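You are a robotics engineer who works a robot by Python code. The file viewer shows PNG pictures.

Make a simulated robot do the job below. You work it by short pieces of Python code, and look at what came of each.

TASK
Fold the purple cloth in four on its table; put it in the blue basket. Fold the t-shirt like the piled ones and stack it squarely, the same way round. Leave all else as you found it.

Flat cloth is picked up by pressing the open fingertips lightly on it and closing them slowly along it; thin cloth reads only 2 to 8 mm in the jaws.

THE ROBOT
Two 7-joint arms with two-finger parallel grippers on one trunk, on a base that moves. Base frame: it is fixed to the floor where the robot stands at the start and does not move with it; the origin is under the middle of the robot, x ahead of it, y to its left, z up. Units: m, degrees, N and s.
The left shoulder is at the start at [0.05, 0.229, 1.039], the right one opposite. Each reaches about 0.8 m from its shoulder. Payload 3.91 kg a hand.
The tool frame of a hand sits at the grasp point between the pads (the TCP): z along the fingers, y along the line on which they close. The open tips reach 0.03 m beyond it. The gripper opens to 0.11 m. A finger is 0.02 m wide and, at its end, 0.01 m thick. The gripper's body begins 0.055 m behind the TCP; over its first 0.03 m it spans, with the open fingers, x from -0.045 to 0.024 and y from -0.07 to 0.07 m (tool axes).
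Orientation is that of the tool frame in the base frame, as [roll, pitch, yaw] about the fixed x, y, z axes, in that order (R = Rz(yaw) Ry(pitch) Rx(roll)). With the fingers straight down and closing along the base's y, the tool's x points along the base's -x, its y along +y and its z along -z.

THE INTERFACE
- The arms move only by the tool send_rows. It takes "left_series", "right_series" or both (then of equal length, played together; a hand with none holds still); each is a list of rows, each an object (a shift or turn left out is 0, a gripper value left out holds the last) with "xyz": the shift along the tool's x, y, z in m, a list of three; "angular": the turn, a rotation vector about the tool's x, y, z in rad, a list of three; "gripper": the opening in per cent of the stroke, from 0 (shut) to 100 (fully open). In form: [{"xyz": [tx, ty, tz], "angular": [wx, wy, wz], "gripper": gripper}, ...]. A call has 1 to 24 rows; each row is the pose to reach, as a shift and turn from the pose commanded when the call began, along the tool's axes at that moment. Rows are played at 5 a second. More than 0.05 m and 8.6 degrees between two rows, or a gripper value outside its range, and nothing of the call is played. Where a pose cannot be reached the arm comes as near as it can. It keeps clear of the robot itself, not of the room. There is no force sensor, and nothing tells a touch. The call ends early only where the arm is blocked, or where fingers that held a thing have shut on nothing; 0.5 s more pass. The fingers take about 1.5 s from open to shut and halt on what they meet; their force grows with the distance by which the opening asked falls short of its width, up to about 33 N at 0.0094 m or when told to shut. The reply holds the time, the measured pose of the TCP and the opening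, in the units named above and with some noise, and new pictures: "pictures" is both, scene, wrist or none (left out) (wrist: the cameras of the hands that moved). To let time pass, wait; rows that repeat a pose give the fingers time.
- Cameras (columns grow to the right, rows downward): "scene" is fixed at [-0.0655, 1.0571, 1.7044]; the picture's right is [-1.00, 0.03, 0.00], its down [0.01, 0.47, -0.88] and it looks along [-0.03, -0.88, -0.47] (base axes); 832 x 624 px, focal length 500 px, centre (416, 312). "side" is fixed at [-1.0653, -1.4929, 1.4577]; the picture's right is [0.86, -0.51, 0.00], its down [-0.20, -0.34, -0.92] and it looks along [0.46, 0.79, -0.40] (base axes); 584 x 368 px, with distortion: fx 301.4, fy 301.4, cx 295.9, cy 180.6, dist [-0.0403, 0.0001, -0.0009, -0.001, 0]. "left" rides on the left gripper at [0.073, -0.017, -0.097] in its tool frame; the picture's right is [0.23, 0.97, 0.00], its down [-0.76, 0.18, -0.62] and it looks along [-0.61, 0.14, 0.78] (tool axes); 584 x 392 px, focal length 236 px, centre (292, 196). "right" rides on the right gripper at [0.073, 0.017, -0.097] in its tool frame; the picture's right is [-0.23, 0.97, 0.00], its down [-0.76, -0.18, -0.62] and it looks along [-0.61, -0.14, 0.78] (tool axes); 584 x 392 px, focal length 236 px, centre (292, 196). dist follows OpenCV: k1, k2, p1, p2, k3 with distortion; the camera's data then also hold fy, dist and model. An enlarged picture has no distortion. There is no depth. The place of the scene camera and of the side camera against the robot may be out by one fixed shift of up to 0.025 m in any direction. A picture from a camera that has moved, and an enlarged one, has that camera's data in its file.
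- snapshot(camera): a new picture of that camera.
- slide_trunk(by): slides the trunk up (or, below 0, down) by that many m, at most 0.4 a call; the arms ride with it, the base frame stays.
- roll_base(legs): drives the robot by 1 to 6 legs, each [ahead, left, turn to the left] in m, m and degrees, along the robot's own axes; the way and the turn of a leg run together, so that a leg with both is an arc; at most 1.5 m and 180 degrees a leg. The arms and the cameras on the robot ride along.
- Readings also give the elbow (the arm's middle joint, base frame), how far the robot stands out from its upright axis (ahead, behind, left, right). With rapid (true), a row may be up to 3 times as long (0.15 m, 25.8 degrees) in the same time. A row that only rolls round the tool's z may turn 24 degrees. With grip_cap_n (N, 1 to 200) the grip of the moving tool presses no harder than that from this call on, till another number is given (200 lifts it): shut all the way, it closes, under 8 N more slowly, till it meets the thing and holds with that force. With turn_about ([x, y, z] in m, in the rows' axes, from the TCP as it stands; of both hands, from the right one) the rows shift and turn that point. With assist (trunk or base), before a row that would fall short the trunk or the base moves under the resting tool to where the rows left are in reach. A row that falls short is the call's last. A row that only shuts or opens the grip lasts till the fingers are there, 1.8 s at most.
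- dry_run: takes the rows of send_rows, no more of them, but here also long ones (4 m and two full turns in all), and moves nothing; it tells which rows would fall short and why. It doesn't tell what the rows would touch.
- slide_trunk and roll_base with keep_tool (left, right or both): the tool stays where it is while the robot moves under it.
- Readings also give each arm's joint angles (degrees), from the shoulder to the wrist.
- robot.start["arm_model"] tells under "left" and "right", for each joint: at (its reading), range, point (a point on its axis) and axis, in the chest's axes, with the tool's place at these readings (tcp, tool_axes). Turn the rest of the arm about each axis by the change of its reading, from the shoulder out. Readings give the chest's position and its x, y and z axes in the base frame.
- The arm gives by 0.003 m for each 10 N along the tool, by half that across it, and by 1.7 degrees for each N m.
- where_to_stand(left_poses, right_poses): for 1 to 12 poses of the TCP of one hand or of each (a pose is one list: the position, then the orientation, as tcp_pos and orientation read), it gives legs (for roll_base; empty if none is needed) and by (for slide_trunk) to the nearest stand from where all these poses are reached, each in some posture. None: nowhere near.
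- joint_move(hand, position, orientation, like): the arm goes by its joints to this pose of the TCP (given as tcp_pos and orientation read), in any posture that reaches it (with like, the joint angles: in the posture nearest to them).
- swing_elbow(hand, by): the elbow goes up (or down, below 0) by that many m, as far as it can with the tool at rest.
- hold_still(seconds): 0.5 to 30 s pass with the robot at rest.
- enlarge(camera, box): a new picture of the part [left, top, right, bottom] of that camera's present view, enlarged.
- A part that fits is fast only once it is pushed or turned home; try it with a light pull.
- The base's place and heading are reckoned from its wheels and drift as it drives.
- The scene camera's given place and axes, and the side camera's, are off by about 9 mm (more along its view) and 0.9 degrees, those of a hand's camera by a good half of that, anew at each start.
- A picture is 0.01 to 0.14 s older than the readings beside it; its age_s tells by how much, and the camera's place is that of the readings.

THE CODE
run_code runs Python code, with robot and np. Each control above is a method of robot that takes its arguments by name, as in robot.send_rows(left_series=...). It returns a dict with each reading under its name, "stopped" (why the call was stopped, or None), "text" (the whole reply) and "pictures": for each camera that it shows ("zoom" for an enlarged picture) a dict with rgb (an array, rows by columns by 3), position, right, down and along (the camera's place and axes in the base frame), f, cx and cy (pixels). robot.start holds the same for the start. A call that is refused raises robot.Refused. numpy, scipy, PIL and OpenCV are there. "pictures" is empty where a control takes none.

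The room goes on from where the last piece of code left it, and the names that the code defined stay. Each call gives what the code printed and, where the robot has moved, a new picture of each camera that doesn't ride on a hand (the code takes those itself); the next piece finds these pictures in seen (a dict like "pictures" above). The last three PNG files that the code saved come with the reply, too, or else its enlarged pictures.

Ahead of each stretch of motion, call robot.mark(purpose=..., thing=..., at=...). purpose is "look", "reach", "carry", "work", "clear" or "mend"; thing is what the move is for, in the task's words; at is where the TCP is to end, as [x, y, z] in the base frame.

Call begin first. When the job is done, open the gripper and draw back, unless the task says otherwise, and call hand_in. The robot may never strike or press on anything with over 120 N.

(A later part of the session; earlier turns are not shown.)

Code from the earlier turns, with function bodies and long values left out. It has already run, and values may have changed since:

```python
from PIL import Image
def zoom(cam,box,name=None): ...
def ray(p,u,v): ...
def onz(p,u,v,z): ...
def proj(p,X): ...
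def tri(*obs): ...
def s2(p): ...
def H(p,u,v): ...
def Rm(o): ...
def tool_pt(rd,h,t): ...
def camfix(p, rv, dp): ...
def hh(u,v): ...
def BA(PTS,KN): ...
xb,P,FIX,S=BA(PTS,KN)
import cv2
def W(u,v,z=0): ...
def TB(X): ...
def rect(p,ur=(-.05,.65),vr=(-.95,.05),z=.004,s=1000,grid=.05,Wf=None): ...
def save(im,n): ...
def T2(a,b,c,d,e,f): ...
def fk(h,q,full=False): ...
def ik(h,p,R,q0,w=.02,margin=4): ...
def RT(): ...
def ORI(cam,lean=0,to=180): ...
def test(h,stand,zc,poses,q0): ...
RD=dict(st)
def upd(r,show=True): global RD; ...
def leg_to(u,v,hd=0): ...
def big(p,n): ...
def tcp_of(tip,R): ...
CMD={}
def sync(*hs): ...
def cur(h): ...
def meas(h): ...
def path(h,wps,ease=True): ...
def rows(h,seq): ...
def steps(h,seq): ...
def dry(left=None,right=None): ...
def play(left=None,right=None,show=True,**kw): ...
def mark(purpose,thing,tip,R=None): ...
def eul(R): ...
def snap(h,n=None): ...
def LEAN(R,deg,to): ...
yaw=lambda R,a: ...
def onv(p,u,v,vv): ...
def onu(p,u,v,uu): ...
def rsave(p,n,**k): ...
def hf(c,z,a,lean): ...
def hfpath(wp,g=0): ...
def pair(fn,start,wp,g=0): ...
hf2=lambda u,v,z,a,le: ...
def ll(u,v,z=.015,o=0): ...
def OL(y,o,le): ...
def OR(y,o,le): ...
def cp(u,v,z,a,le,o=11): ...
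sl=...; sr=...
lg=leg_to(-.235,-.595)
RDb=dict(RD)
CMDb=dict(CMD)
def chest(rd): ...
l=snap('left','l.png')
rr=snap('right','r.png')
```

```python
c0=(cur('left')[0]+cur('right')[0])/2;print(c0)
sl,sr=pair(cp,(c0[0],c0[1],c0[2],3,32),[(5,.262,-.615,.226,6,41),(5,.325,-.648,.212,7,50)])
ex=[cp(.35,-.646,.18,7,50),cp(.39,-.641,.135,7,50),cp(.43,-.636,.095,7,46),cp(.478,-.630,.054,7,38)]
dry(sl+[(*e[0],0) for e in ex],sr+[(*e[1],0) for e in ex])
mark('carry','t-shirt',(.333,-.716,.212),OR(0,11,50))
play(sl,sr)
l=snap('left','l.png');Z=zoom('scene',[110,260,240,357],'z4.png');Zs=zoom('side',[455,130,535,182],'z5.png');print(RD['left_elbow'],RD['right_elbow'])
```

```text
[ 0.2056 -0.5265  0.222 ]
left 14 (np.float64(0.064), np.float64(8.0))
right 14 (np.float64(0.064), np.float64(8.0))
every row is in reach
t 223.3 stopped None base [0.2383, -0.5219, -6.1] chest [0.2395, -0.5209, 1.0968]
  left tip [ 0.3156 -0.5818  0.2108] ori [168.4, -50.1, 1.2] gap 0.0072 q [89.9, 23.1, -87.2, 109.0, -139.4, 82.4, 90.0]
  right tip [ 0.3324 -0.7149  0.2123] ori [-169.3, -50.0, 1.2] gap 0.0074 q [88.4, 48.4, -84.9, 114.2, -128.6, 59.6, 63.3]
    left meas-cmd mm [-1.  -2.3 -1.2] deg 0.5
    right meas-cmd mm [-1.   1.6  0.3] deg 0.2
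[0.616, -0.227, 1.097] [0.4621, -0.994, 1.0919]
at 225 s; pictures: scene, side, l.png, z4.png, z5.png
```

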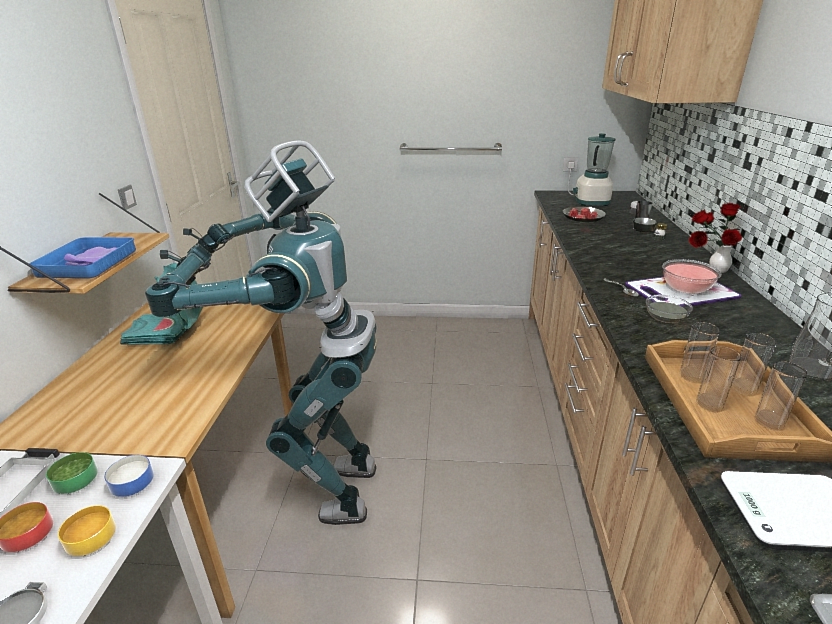

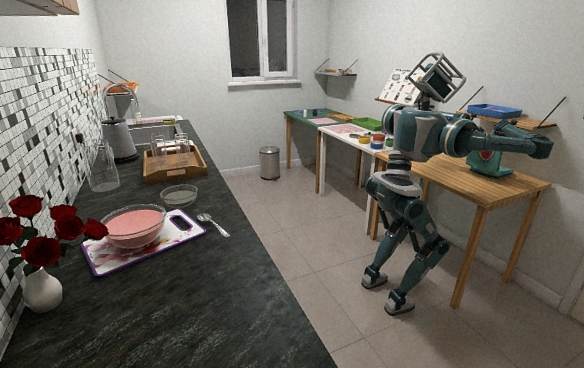

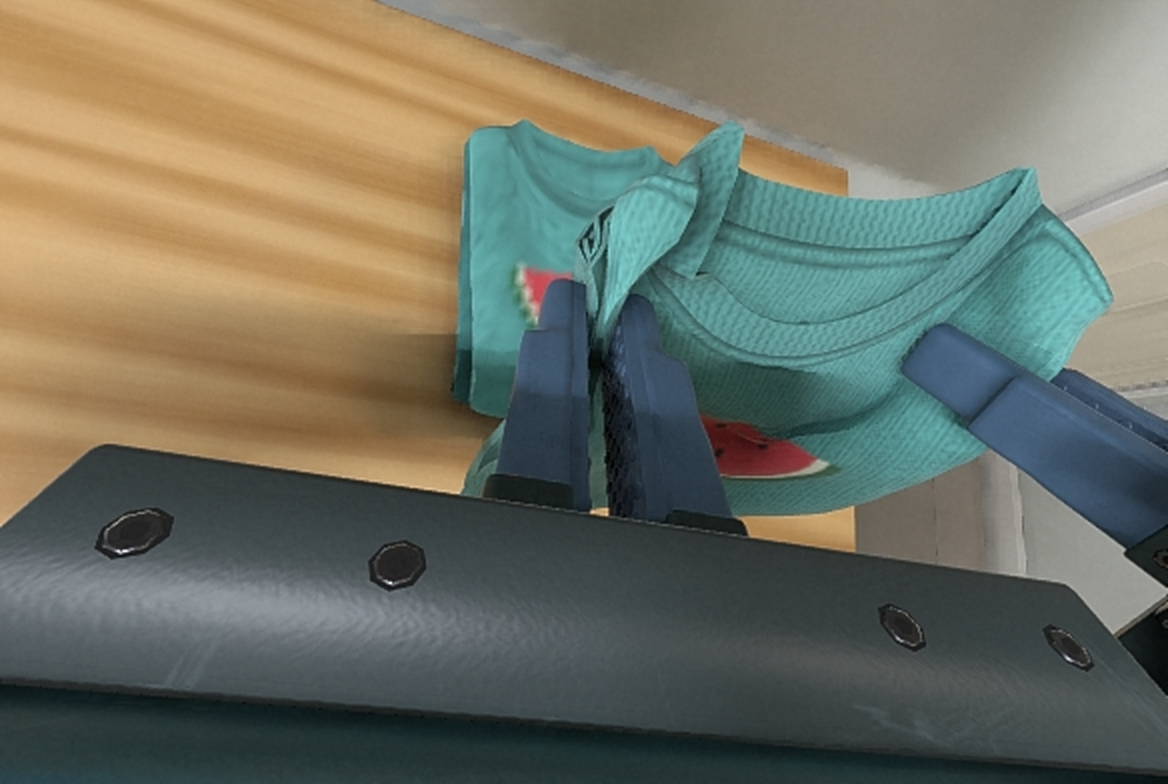

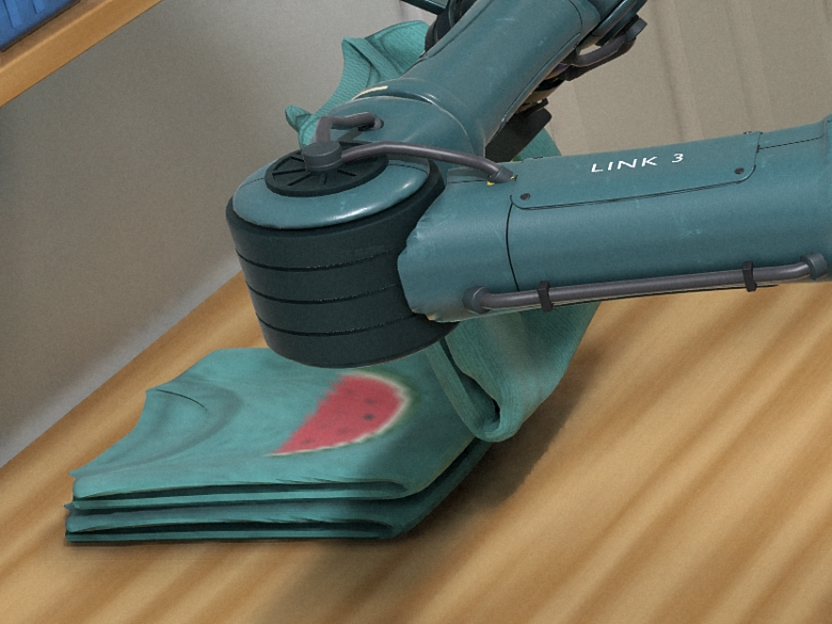

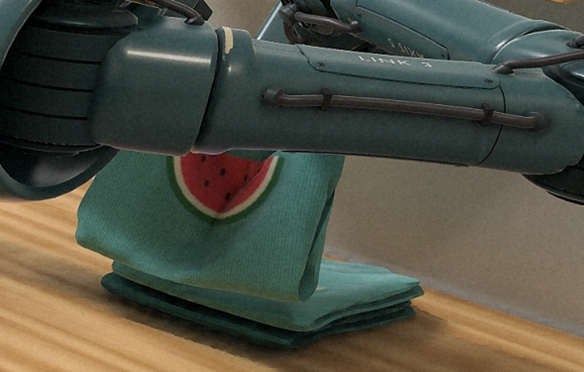

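```python
print(cur('left'),cur('right'))
print(cp(.325,-.648,.212,7,50))
z1=zoom('side',[415,90,545,190],'z1.png')
z2=zoom('scene',[90,230,250,370],'z2.png')
```

```text
(array([ 0.3166, -0.5795,  0.212 ]), array([[ 0.638 , -0.0254,  0.7696],
       [ 0.0783, -0.9921, -0.0977],
       [ 0.766 ,  0.1226, -0.631 ]]), 0) (array([ 0.3334, -0.7165,  0.212 ]), array([[ 0.638 ,  0.2647,  0.7231],
       [ 0.0783, -0.9565,  0.281 ],
       [ 0.766 , -0.1226, -0.631 ]]), 0)
(((np.float64(0.31659101530504485), np.float64(-0.5795143155367488), 0.212), array([[ 0.638 , -0.0254,  0.7696],
       [ 0.0783, -0.9921, -0.0977],
       [ 0.766 ,  0.1226, -0.631 ]])), ((np.float64(0.33340898469495517), np.float64(-0.7164856844632512), 0.212), array([[ 0.638 ,  0.2647,  0.7231],
       [ 0.0783, -0.9565,  0.281 ],
       [ 0.766 , -0.1226, -0.631 ]])))
at 230 s; pictures: z1.png, z2.png
```

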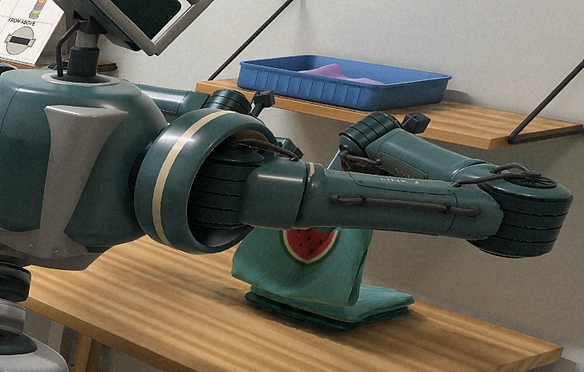

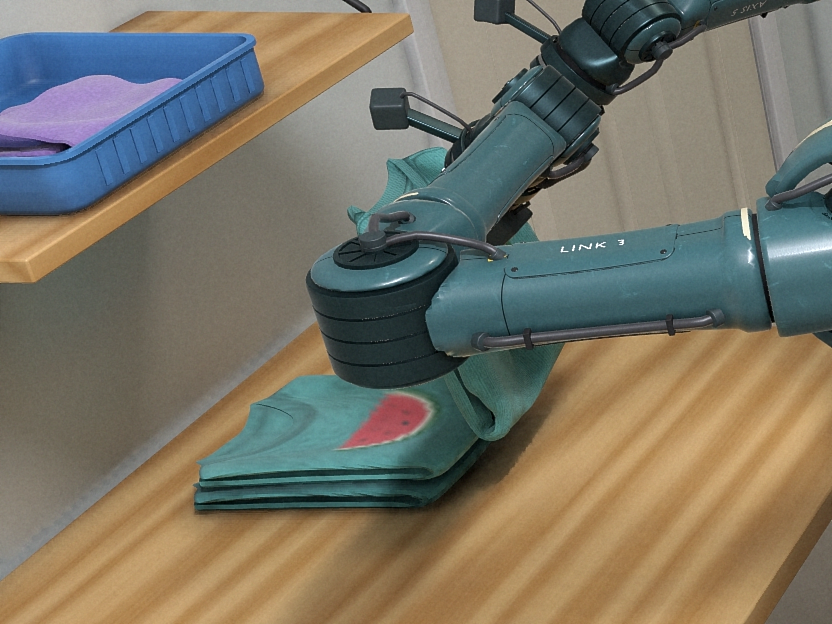

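```python
z1=zoom('side',[455,135,525,185],'z1.png')
z2=zoom('scene',[140,290,205,340],'z2.png')
pl=snap('left','l.png')
print(z1['rgb'].shape,z2['rgb'].shape)
```

```text
(372, 584, 3) (624, 832, 3)
at 233 s; pictures: z1.png, z2.png, l.png
```

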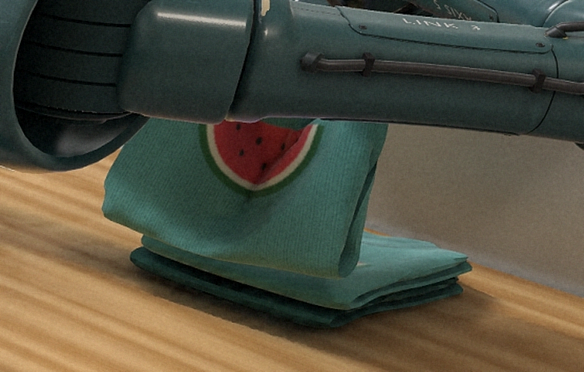

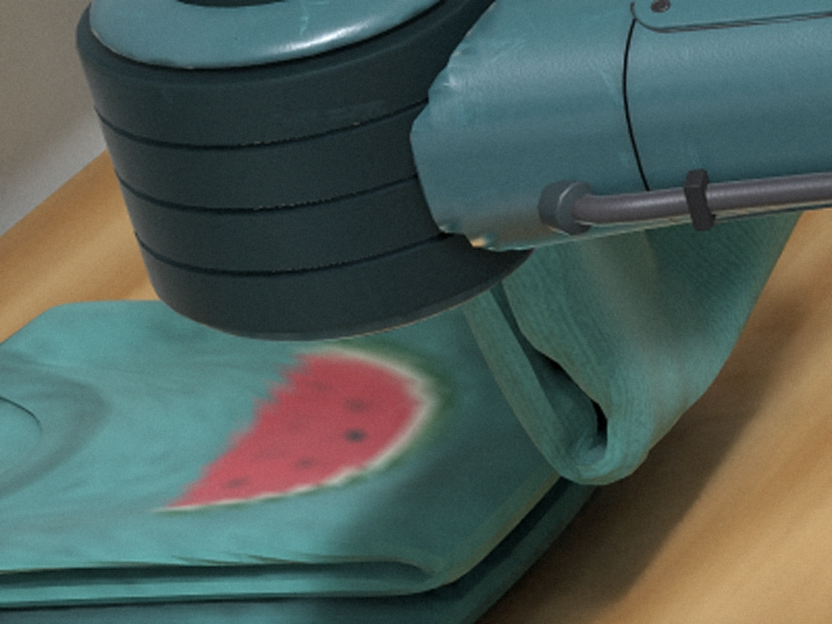

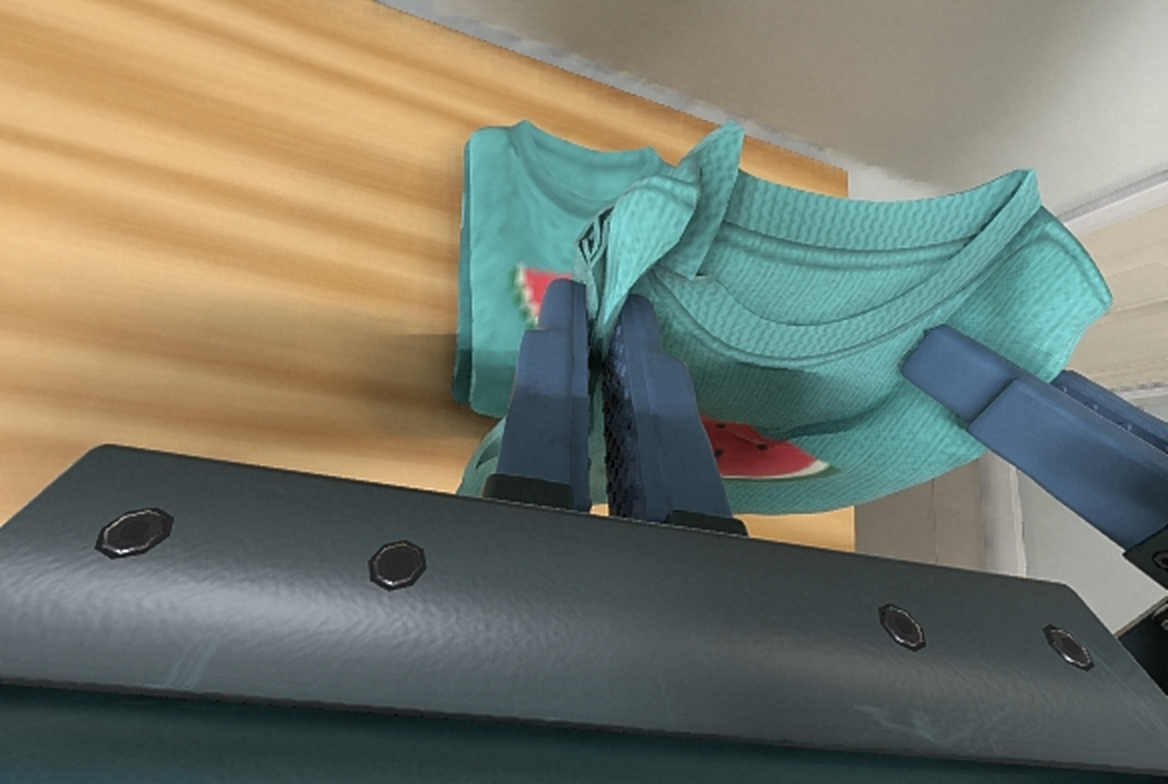

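```python
S1=FIX('side',z1);S2=FIX('scene',z2)
X,e=tri((S1,108,217),(S2,605,482));print(TB(X),e)
X,e=tri((S1,143,240),(S2,435,580));print('pile FL',TB(X),e)
for vv in(-.73,-.74,-.75):print(onv(S1,345,277,vv), onv(S1,345,308,vv))
for vv in(-.55,-.56,-.57):print(onv(S2,605,482,vv),onv(S2,430,582,vv))
```

```text
[ 0.259  -0.564   0.0621] [0.0001, 0.0001]
pile FL [ 0.3173 -0.5605  0.0302] [0.0009, 0.0009]
[ 0.3186 -0.73    0.0582] [ 0.3308 -0.73    0.0293]
[ 0.3006 -0.74    0.0649] [ 0.3127 -0.74    0.0363]
[ 0.2826 -0.75    0.0715] [ 0.2945 -0.75    0.0432]
[ 0.25   -0.55    0.0702] [ 0.3116 -0.55    0.035 ]
[ 0.2564 -0.56    0.0643] [ 0.3184 -0.56    0.0289]
[ 0.2628 -0.57    0.0584] [ 0.3252 -0.57    0.0228]
at 233 s; pictures: none, as the robot has not moved
```

```python
sl,sr=pair(cp,(.325,-.648,.212,7,50),[(3,.362,-.645,.198,7,50),(3,.385,-.642,.165,7,50)])
f=cp(.478,-.630,.054,7,38)
mark('carry','t-shirt',f[0][0],f[0][1])
r=play(sl,sr)
z1=zoom('side',[455,135,525,185],'z1.png')
z2=zoom('scene',[120,280,205,345],'z2.png')
pr=snap('right','r.png')
```

```text
t 234.2 stopped None base [0.2383, -0.5219, -6.1] chest [0.2399, -0.5211, 1.0983]
  left tip [ 0.3764 -0.5758  0.1641] ori [168.4, -50.2, 1.3] gap 0.0072 q [85.5, 21.5, -90.6, 95.8, -143.6, 70.8, 85.8]
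  right tip [ 0.393  -0.7095  0.1653] ori [-169.4, -50.0, 1.2] gap 0.0074 q [83.0, 41.4, -86.5, 99.0, -131.5, 51.2, 58.4]
    left meas-cmd mm [-0.2 -2.3 -0.9] deg 0.5
    right meas-cmd mm [-0.4  1.   0.3] deg 0.3
at 235 s; pictures: scene, side, z1.png, z2.png, r.png
```

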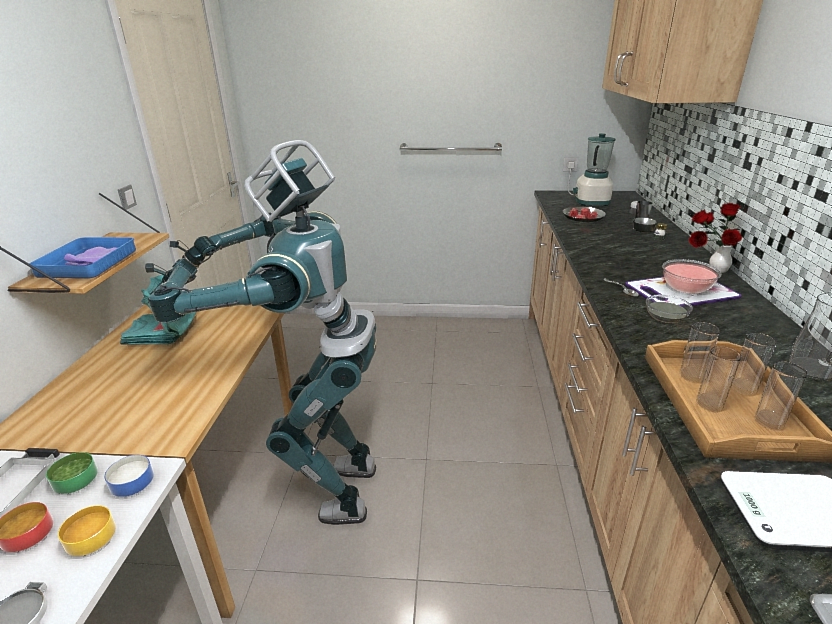

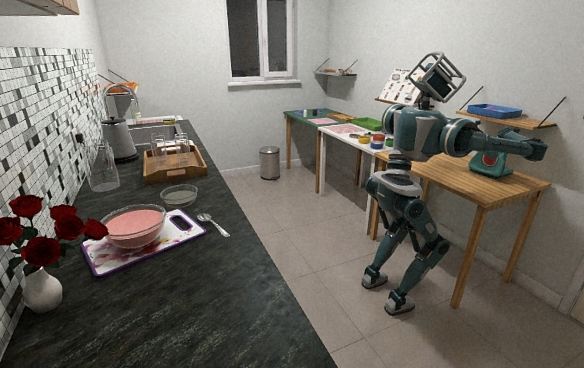

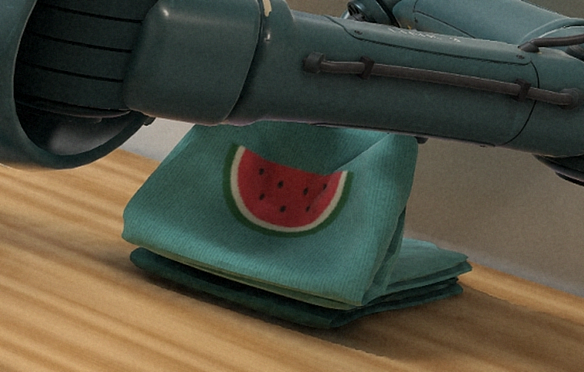

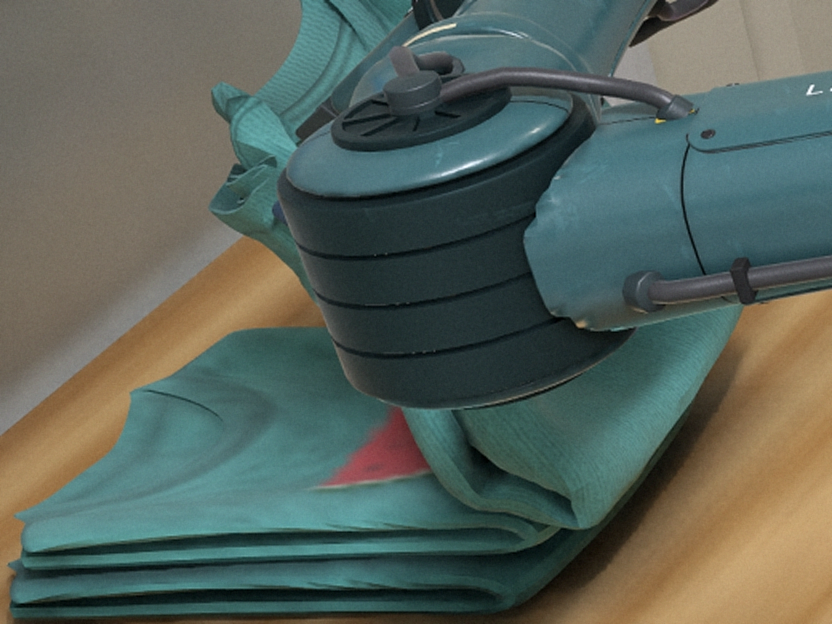

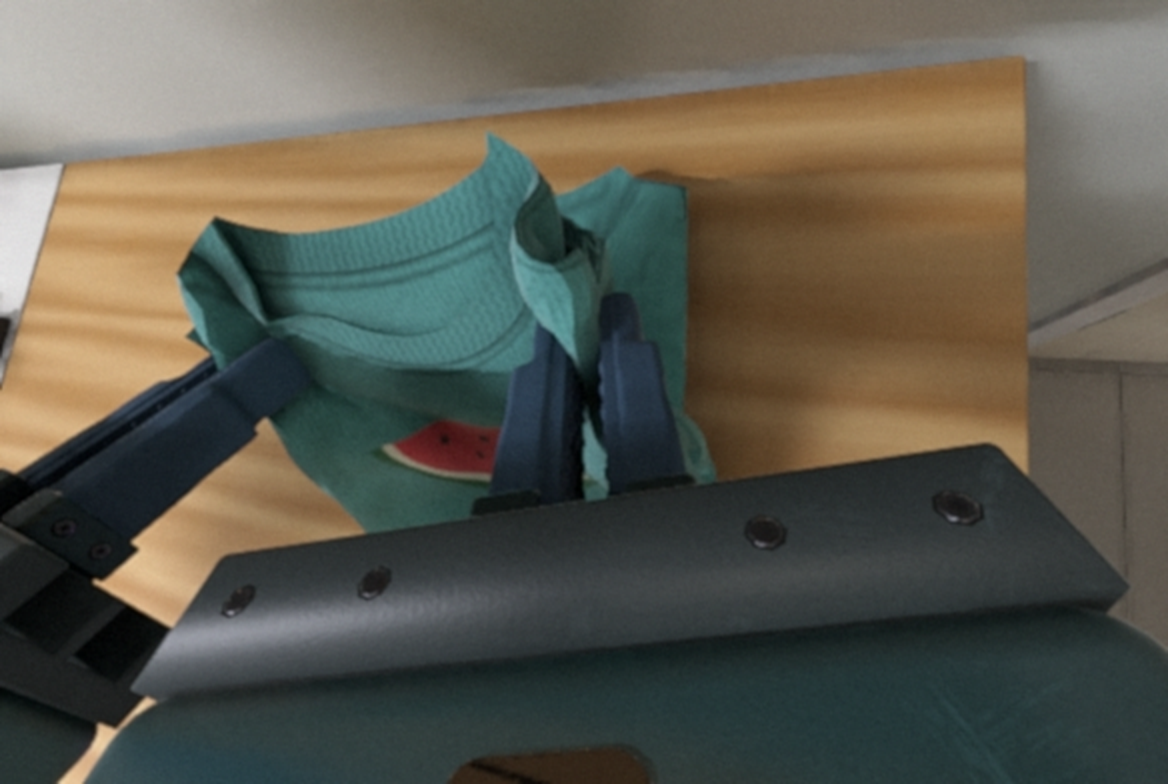

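```python
S1=FIX('side',z1);S2=FIX('scene',z2)
X,e=tri((S1,124,236),(S2,585,528));print(TB(X),e)
for zz in(.035,.04,.045):print(onz(S1,362,304,zz))
for vv in(-.735,-.745,-.75):print(onv(S1,362,304,vv))
```

```text
[ 0.2919 -0.5597  0.0376] [0.0009, 0.0009]
[2.9141 0.1563 0.035 ]
[2.9002 0.1505 0.04  ]
[2.8863 0.1448 0.045 ]
[ 0.3429 -0.735   0.0326]
[ 0.3245 -0.745   0.0396]
[ 0.3153 -0.75    0.0431]
at 235 s; pictures: none, as the robot has not moved
```

```python
sl,sr=pair(cp,(.385,-.642,.165,7,50),[(3,.425,-.637,.130,7,48),(4,.462,-.632,.088,7,43),(3,.476,-.630,.064,7,39)])
r=play(sl,sr)
z1=zoom('side',[455,140,525,190],'z1.png')
z2=zoom('scene',[115,290,200,355],'z2.png')
pr=snap('right');pl=snap('left')
Image.fromarray(np.vstack([cv2.resize(pl['rgb'],None,fx=1.6,fy=1.6,interpolation=cv2.INTER_CUBIC),cv2.resize(pr['rgb'],None,fx=1.6,fy=1.6,interpolation=cv2.INTER_CUBIC)])).save('lr.png')
```

```text
t 237.4 stopped None base [0.2383, -0.5219, -6.1] chest [0.2396, -0.5211, 1.0979]
  left tip [ 0.4663 -0.5647  0.0646] ori [168.6, -39.1, 1.1] gap 0.0074 q [78.3, 10.1, -89.5, 57.9, -128.9, 52.6, 63.4]
  right tip [ 0.4838 -0.6981  0.0657] ori [-169.3, -39.2, 0.9] gap 0.0074 q [78.6, 21.0, -88.5, 56.8, -109.6, 42.9, 31.5]
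    left meas-cmd mm [-1.3 -3.2  0.6] deg 0.4
    right meas-cmd mm [-0.6  0.4  1.7] deg 0.4
at 237 s; pictures: scene, side, z1.png, z2.png, lr.png
```

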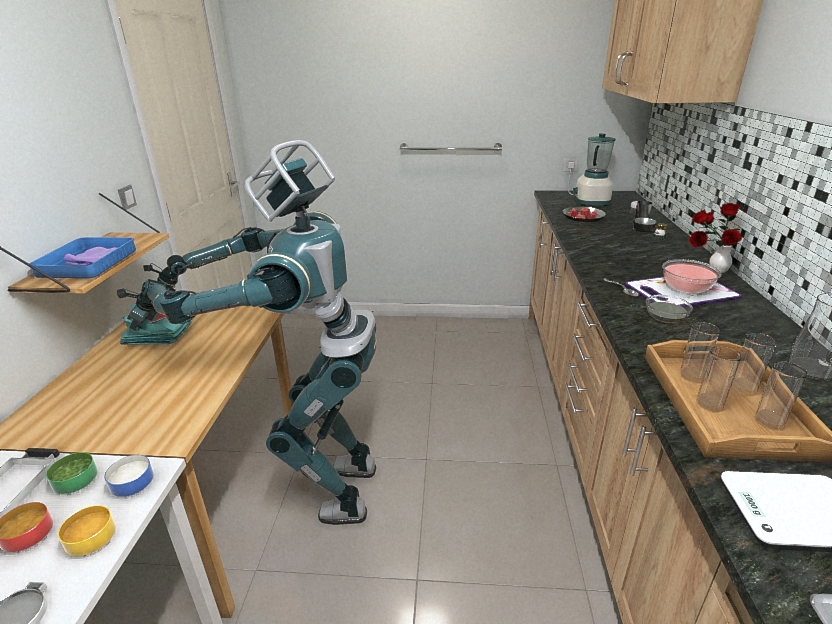

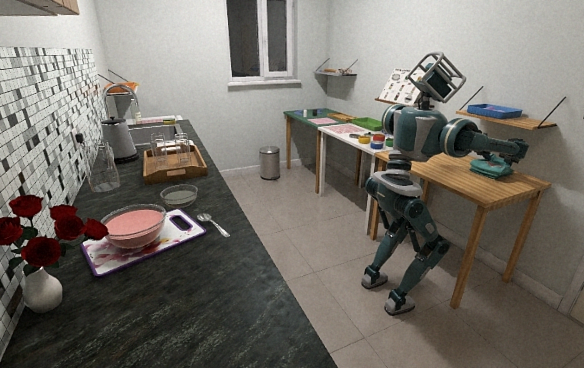

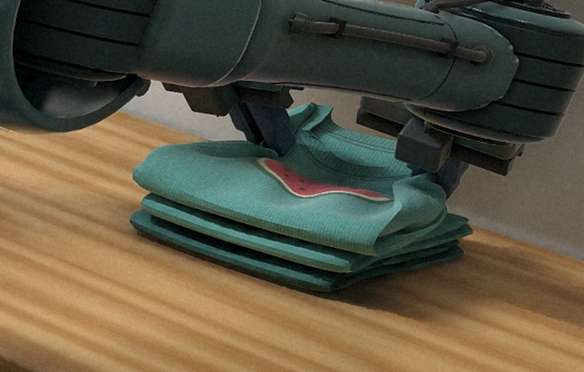

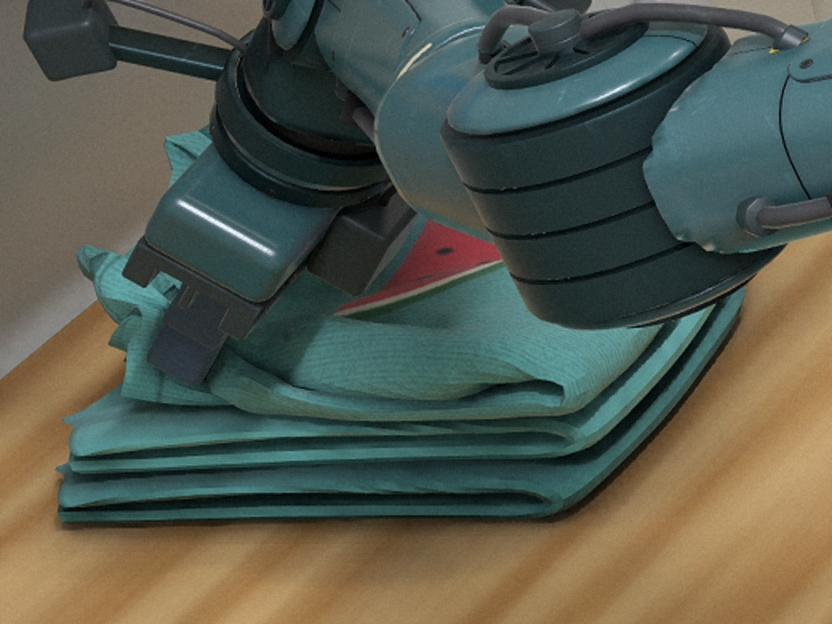

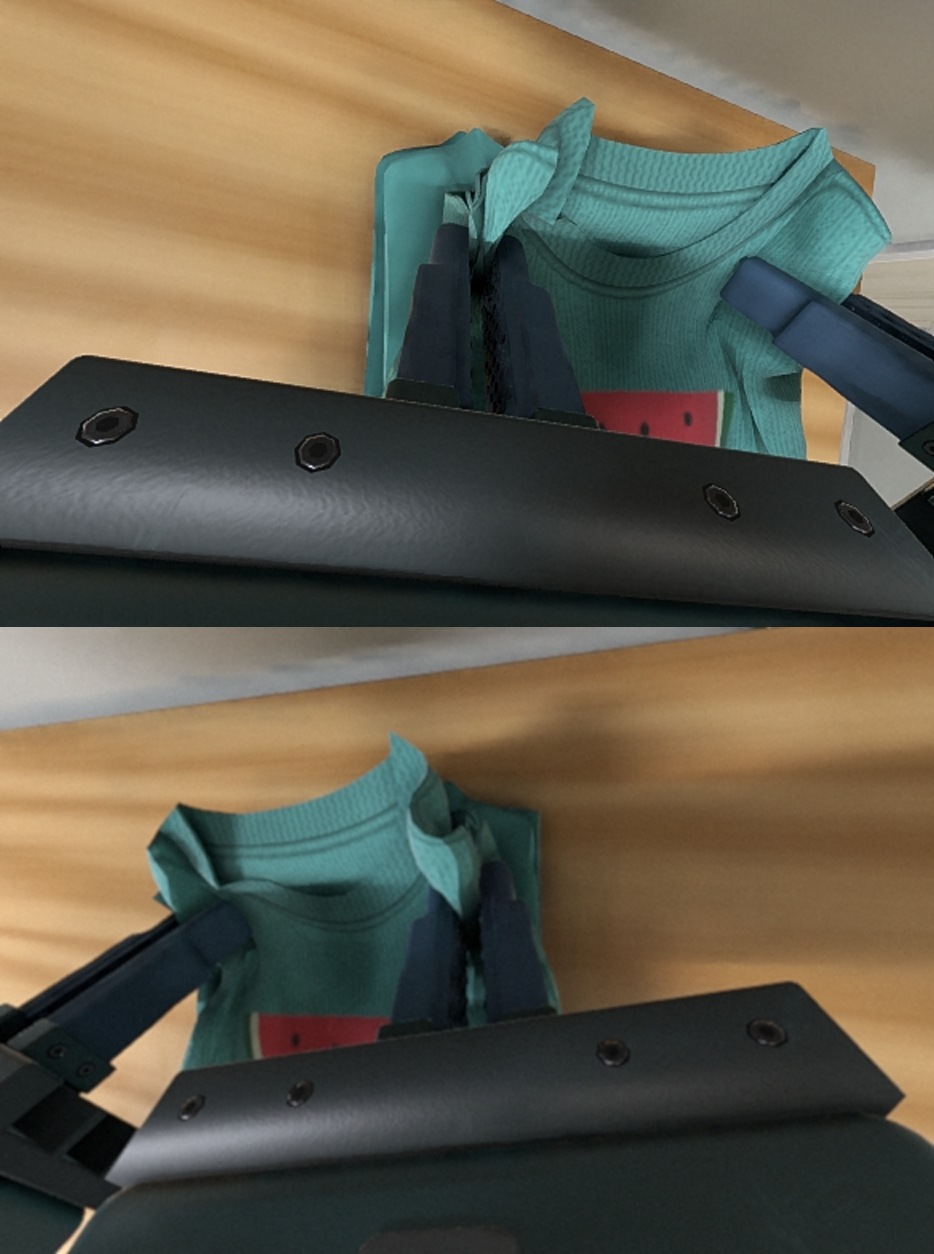

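```python
S1=FIX('side',z1);S2=FIX('scene',z2)
def oz(p,u,v,z):
    o,d=ray(p,u,v);a=TB(o);b=TB(o+d)-a;return np.round(a+b*(z-a[2])/b[2],4)
X,e=tri((S1,140,183),(S2,565,408));print('top FL',TB(X),e)
X,e=tri((S1,143,207),(S2,578,447));print('pile FL',TB(X),e)
for zz in(.04,.045,.05):print('top FR',oz(S1,374,251,zz))
print('pile FR',oz(S1,350,269,.028))
L=lambda x,y:(pl,x/1.6,y/1.6);Rr=lambda x,y:(pr,x/1.6,(y-627)/1.6)
for n,a,b in(('neckL',L(585,97),Rr(179,804)),('neckR',L(822,128),Rr(393,733)),('collar front',L(632,293),Rr(335,928))):
    X,e=tri(a,b);print(n,TB(X),e)
print('pile BL',oz(pl,381/1.6,155/1.6,.034),'pile neckL',oz(pl,470/1.6,130/1.6,.034),'pile BR',oz(pr,541/1.6,(811-627)/1.6,.034),'neckR',oz(pr,453/1.6,(782-627)/1.6,.034))
print('left edge',oz(pl,382/1.6,390/1.6,.034))
```

```text
top FL [ 0.3137 -0.5565  0.0483] [0.0003, 0.0003]
pile FL [ 0.3169 -0.5623  0.0277] [0.0002, 0.0002]
top FR [ 0.3646 -0.7282  0.04  ]
top FR [ 0.3511 -0.7355  0.045 ]
top FR [ 0.3376 -0.7429  0.05  ]
pile FR [ 0.3411 -0.7274  0.028 ]
neckL [ 0.5122 -0.5816  0.0918] [0.0012, 0.0012]
neckR [ 0.5316 -0.6766  0.0936] [0.0022, 0.0022]
collar front [ 0.465  -0.6348  0.0608] [0.001, 0.001]
pile BL [ 0.5025 -0.5279  0.034 ] pile neckL [ 0.5238 -0.5619  0.034 ] pile BR [ 0.5206 -0.7201  0.034 ] neckR [ 0.5358 -0.678   0.034 ]
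left edge [ 0.4095 -0.5448  0.034 ]
at 237 s; pictures: none, as the robot has not moved
```

```python
def cq(u,v,z,a,le,hw,o=11):
    d=np.array([-np.sin(np.radians(a)),np.cos(np.radians(a))])*hw
    return ((u+d[0],v+d[1],z),yaw(OL(0,o,le),a)),((u-d[0],v-d[1],z),yaw(OR(0,o,le),a))
sl,sr=pair(cq,(.476,-.630,.064,7,39,.069),[(3,.477,-.626,.052,7,36,.070)])
r=play(sl,sr,show=False)
f=cq(.477,-.626,.054,7,36,.092)
mark('clear','t-shirt',f[0][0],f[0][1])
sl,sr=pair(cq,(.477,-.626,.052,7,36,.070),[(5,.477,-.626,.052,7,36,.092)])
gs=[.014,.022,.030,.038,.042]
sl=[(t,R,g) for (t,R,_),g in zip(sl,gs)];sr=[(t,R,g) for (t,R,_),g in zip(sr,gs)]
r=play(sl,sr)
z1=zoom('side',[455,140,525,190],'z1.png')
z2=zoom('scene',[115,290,200,355],'z2.png')
def both(n='lr.png'):
    global pl,pr
    pr=snap('right');pl=snap('left')
    Image.fromarray(np.vstack([cv2.resize(p['rgb'],None,fx=1.6,fy=1.6,interpolation=cv2.INTER_CUBIC) for p in(pl,pr)])).save(n)
both()
```

```text
t 240.0 stopped None base [0.2383, -0.5219, -6.1] chest [0.2391, -0.521, 1.0975]
  left tip [ 0.4651 -0.5408  0.0547] ori [167.8, -36.5, 1.5] gap 0.0425 q [77.4, 13.4, -88.4, 58.5, -125.1, 52.0, 59.3]
  right tip [ 0.4877 -0.717   0.0541] ori [-169.1, -36.3, 0.8] gap 0.0427 q [77.6, 20.2, -86.8, 51.3, -104.2, 44.5, 23.8]
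    left meas-cmd mm [-0.7 -6.1  2.7] deg 1.1
    right meas-cmd mm [-0.5  0.4  2.1] deg 0.4
at 240 s; pictures: scene, side, z1.png, z2.png, lr.png
```

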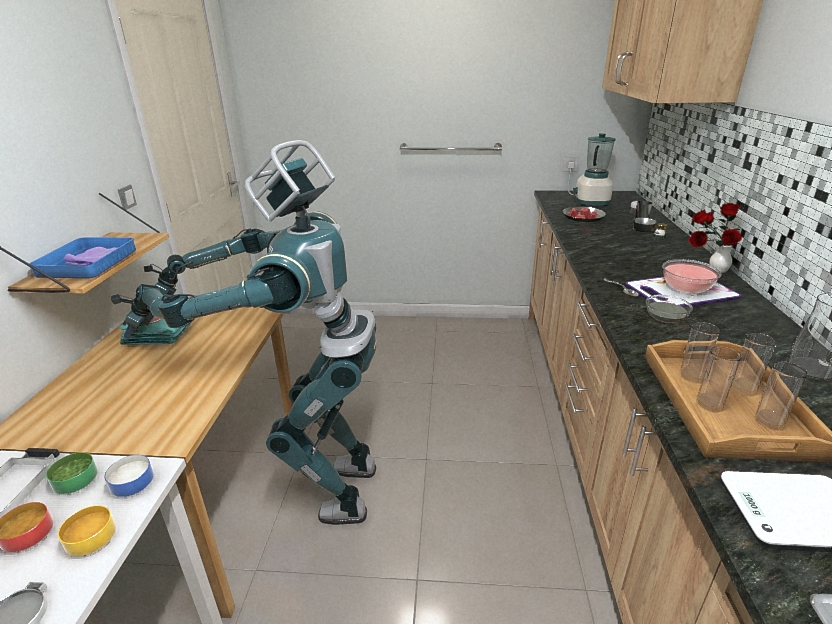

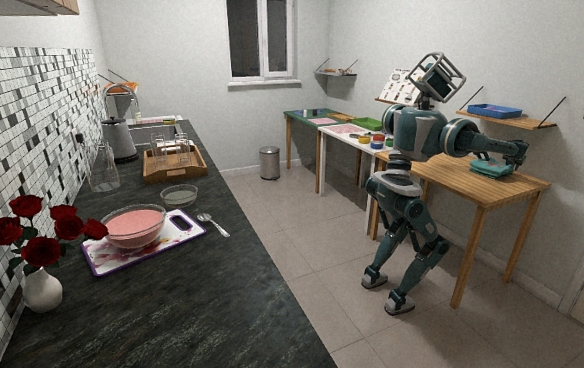

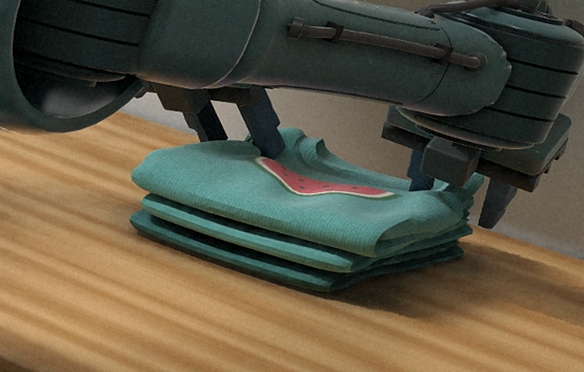

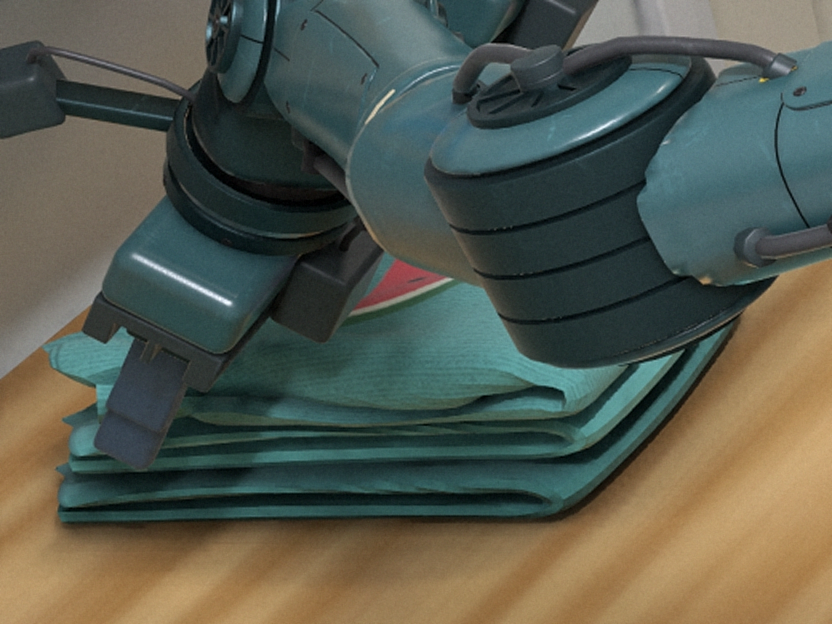

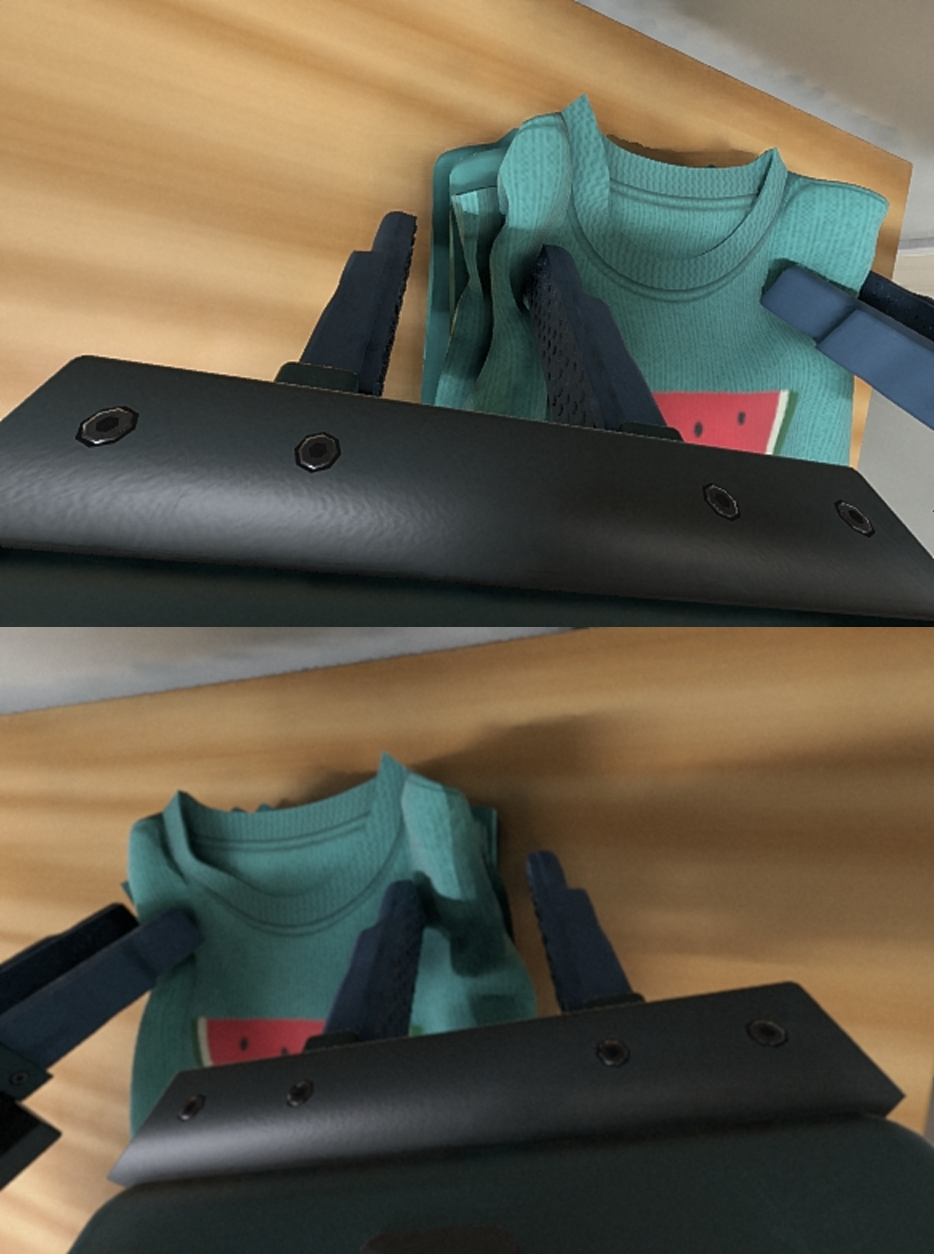

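```python
f=cq(.385,-.637,.135,7,36,.10)
mark('clear','t-shirt',f[0][0],f[0][1])
sl,sr=pair(cq,(.477,-.626,.052,7,36,.092),[(2,.465,-.627,.078,7,36,.095),(3,.42,-.633,.115,7,36,.10),(2,.385,-.637,.132,7,36,.10)],g=.042)
r=play(sl,sr)
z1=zoom('side',[455,140,525,190],'z1.png')
z2=zoom('scene',[115,290,200,355],'z2.png')
both()
```

```text
t 242.1 stopped None base [0.2383, -0.5219, -6.1] chest [0.2396, -0.5209, 1.0989]
  left tip [ 0.3721 -0.5402  0.1315] ori [168.4, -36.4, 1.2] gap 0.0418 q [84.4, 25.9, -88.2, 91.7, -127.4, 68.3, 75.6]
  right tip [ 0.3969 -0.7358  0.1334] ori [-169.4, -36.4, 0.9] gap 0.0423 q [85.3, 39.6, -88.5, 88.5, -111.7, 54.7, 44.7]
    left meas-cmd mm [-0.7 -2.5 -0.5] deg 0.7
    right meas-cmd mm [-0.3  0.4  1.4] deg 0.6
at 242 s; pictures: scene, side, z1.png, z2.png, lr.png
```

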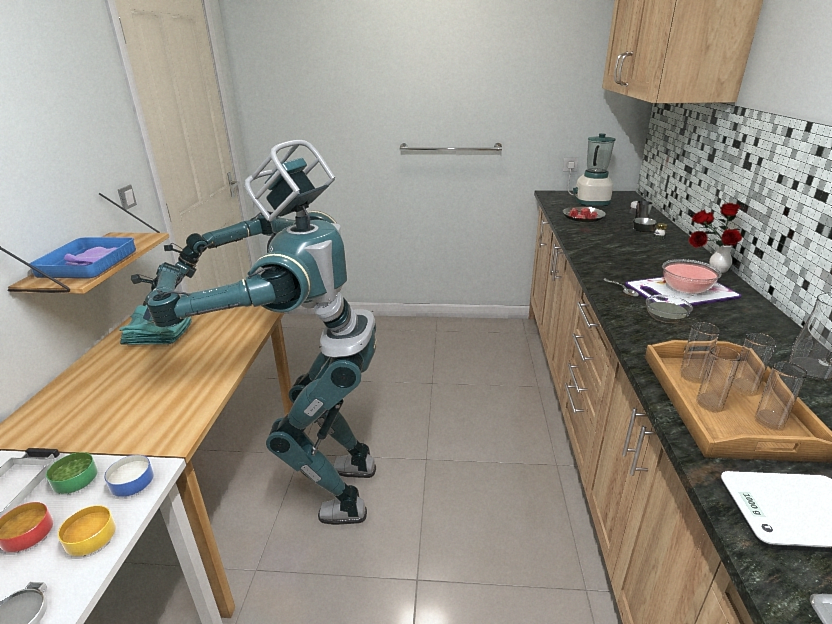

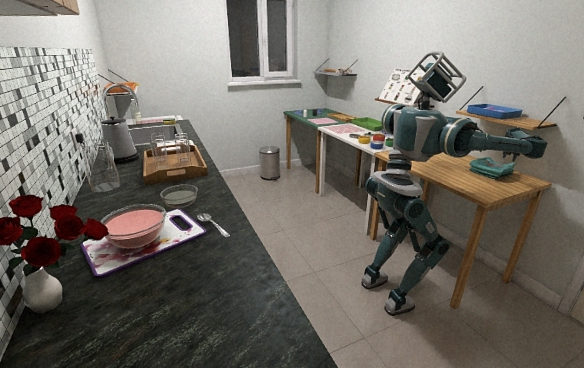

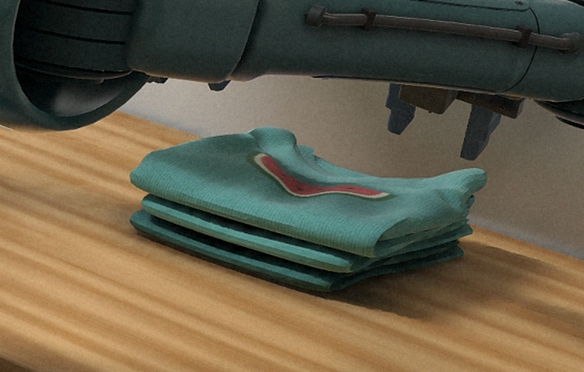

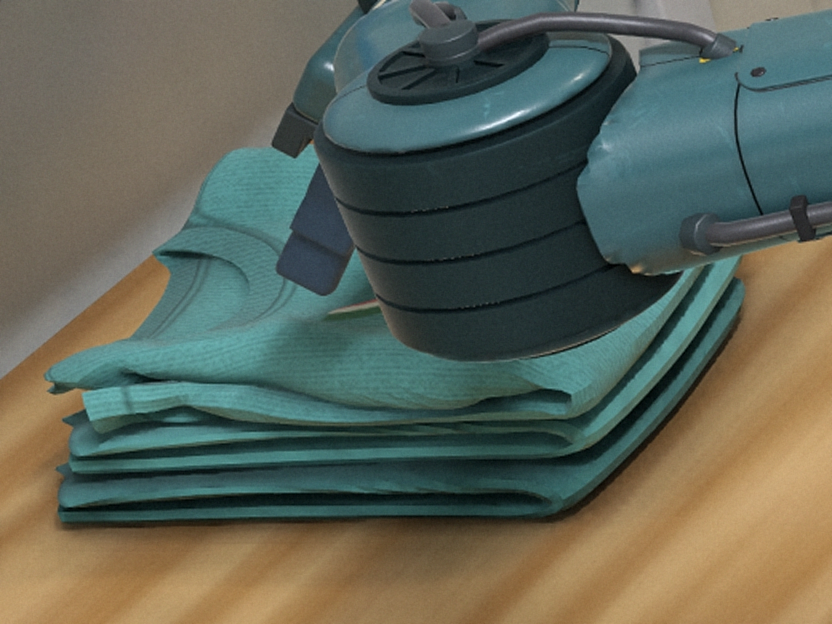

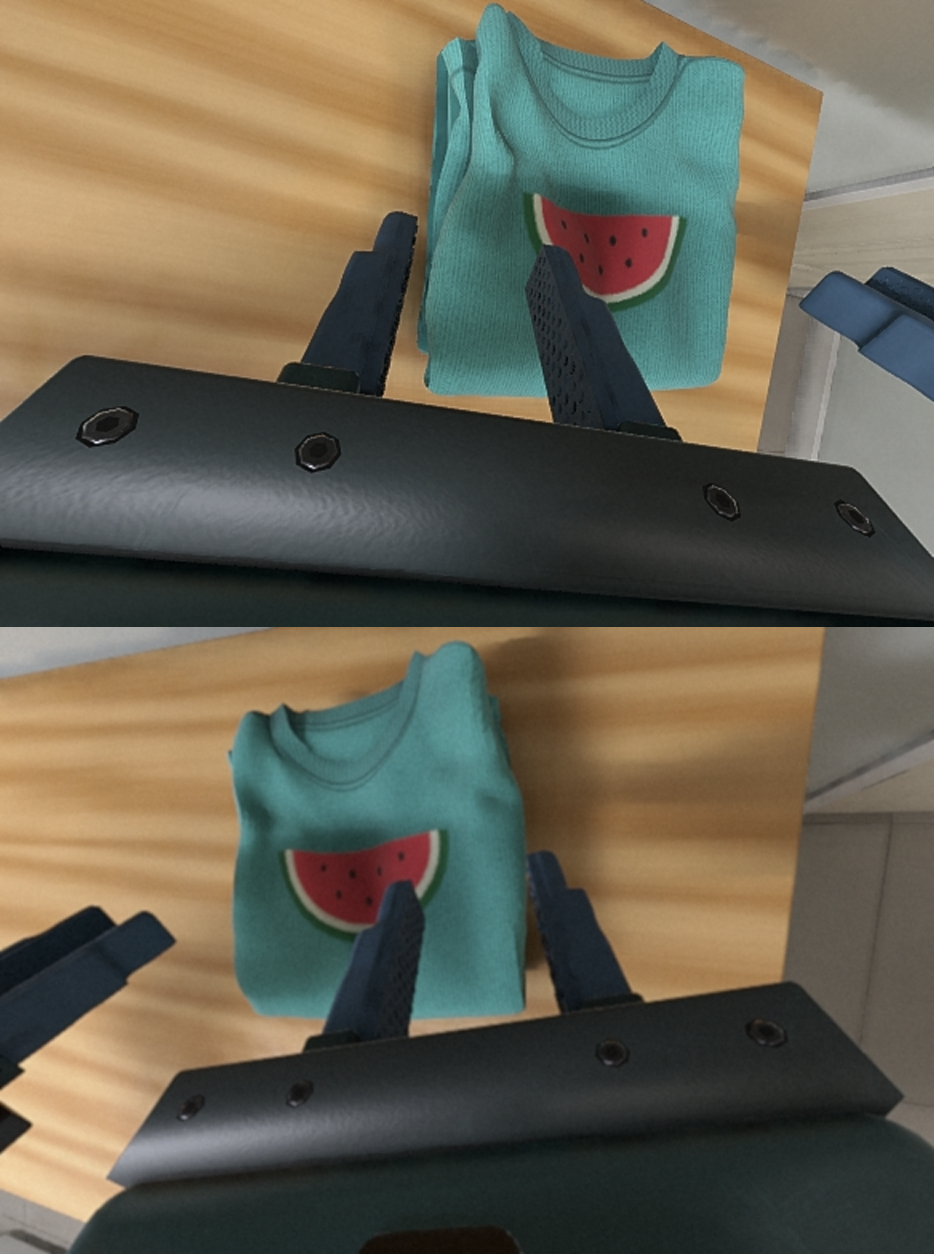

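```python
S1=FIX('side',z1);S2=FIX('scene',z2)
L=lambda x,y:(pl,x/1.6,y/1.6);Rr=lambda x,y:(pr,x/1.6,(y-627)/1.6)
for n,a,b in(('neckL',L(511,13),Rr(283,704)),('neckR',L(663,42),Rr(416,652)),('collar front',L(600,146),Rr(338,789)),('print L',L(525,194),Rr(279,851)),('print R',L(686,216),Rr(446,829)),('FL',L(430,392),Rr(255,1012)),('FR',L(718,385),Rr(524,1012)),('shoulder L',L(488,6),Rr(243,714)),('shoulder R',L(742,64),Rr(470,645))):
    X,e=tri(a,b);print(n,TB(X),e)
a=rect(pl,(.27,.58),(-.80,-.48),z=.06,s=1800);b=rect(pr,(.27,.58),(-.80,-.48),z=.06,s=1800)
save(np.hstack([a,b]),'rc.png')
zl=zoom('left',[240,0,500,260],'zl.png')
zr=zoom('right',[110,0,370,260],'zr.png')
```

```text
neckL [ 0.5319 -0.5625  0.0361] [0.0003, 0.0003]
neckR [ 0.5509 -0.6684  0.0408] [0.0016, 0.0016]
collar front [ 0.4617 -0.6251  0.0593] [0.0005, 0.0005]
print L [ 0.4216 -0.5824  0.0626] [0.0005, 0.0005]
print R [ 0.4366 -0.6983  0.0585] [0.0021, 0.0021]
FL [ 0.305  -0.5519  0.0545] [0.0015, 0.0015]
FR [ 0.3317 -0.7502  0.0624] [0.0014, 0.0014]
shoulder L [ 0.5177 -0.5444  0.053 ] [0.0006, 0.0006]
shoulder R [ 0.5356 -0.7108  0.0651] [0.0036, 0.0036]
at 242 s; pictures: rc.png, zl.png, zr.png
```

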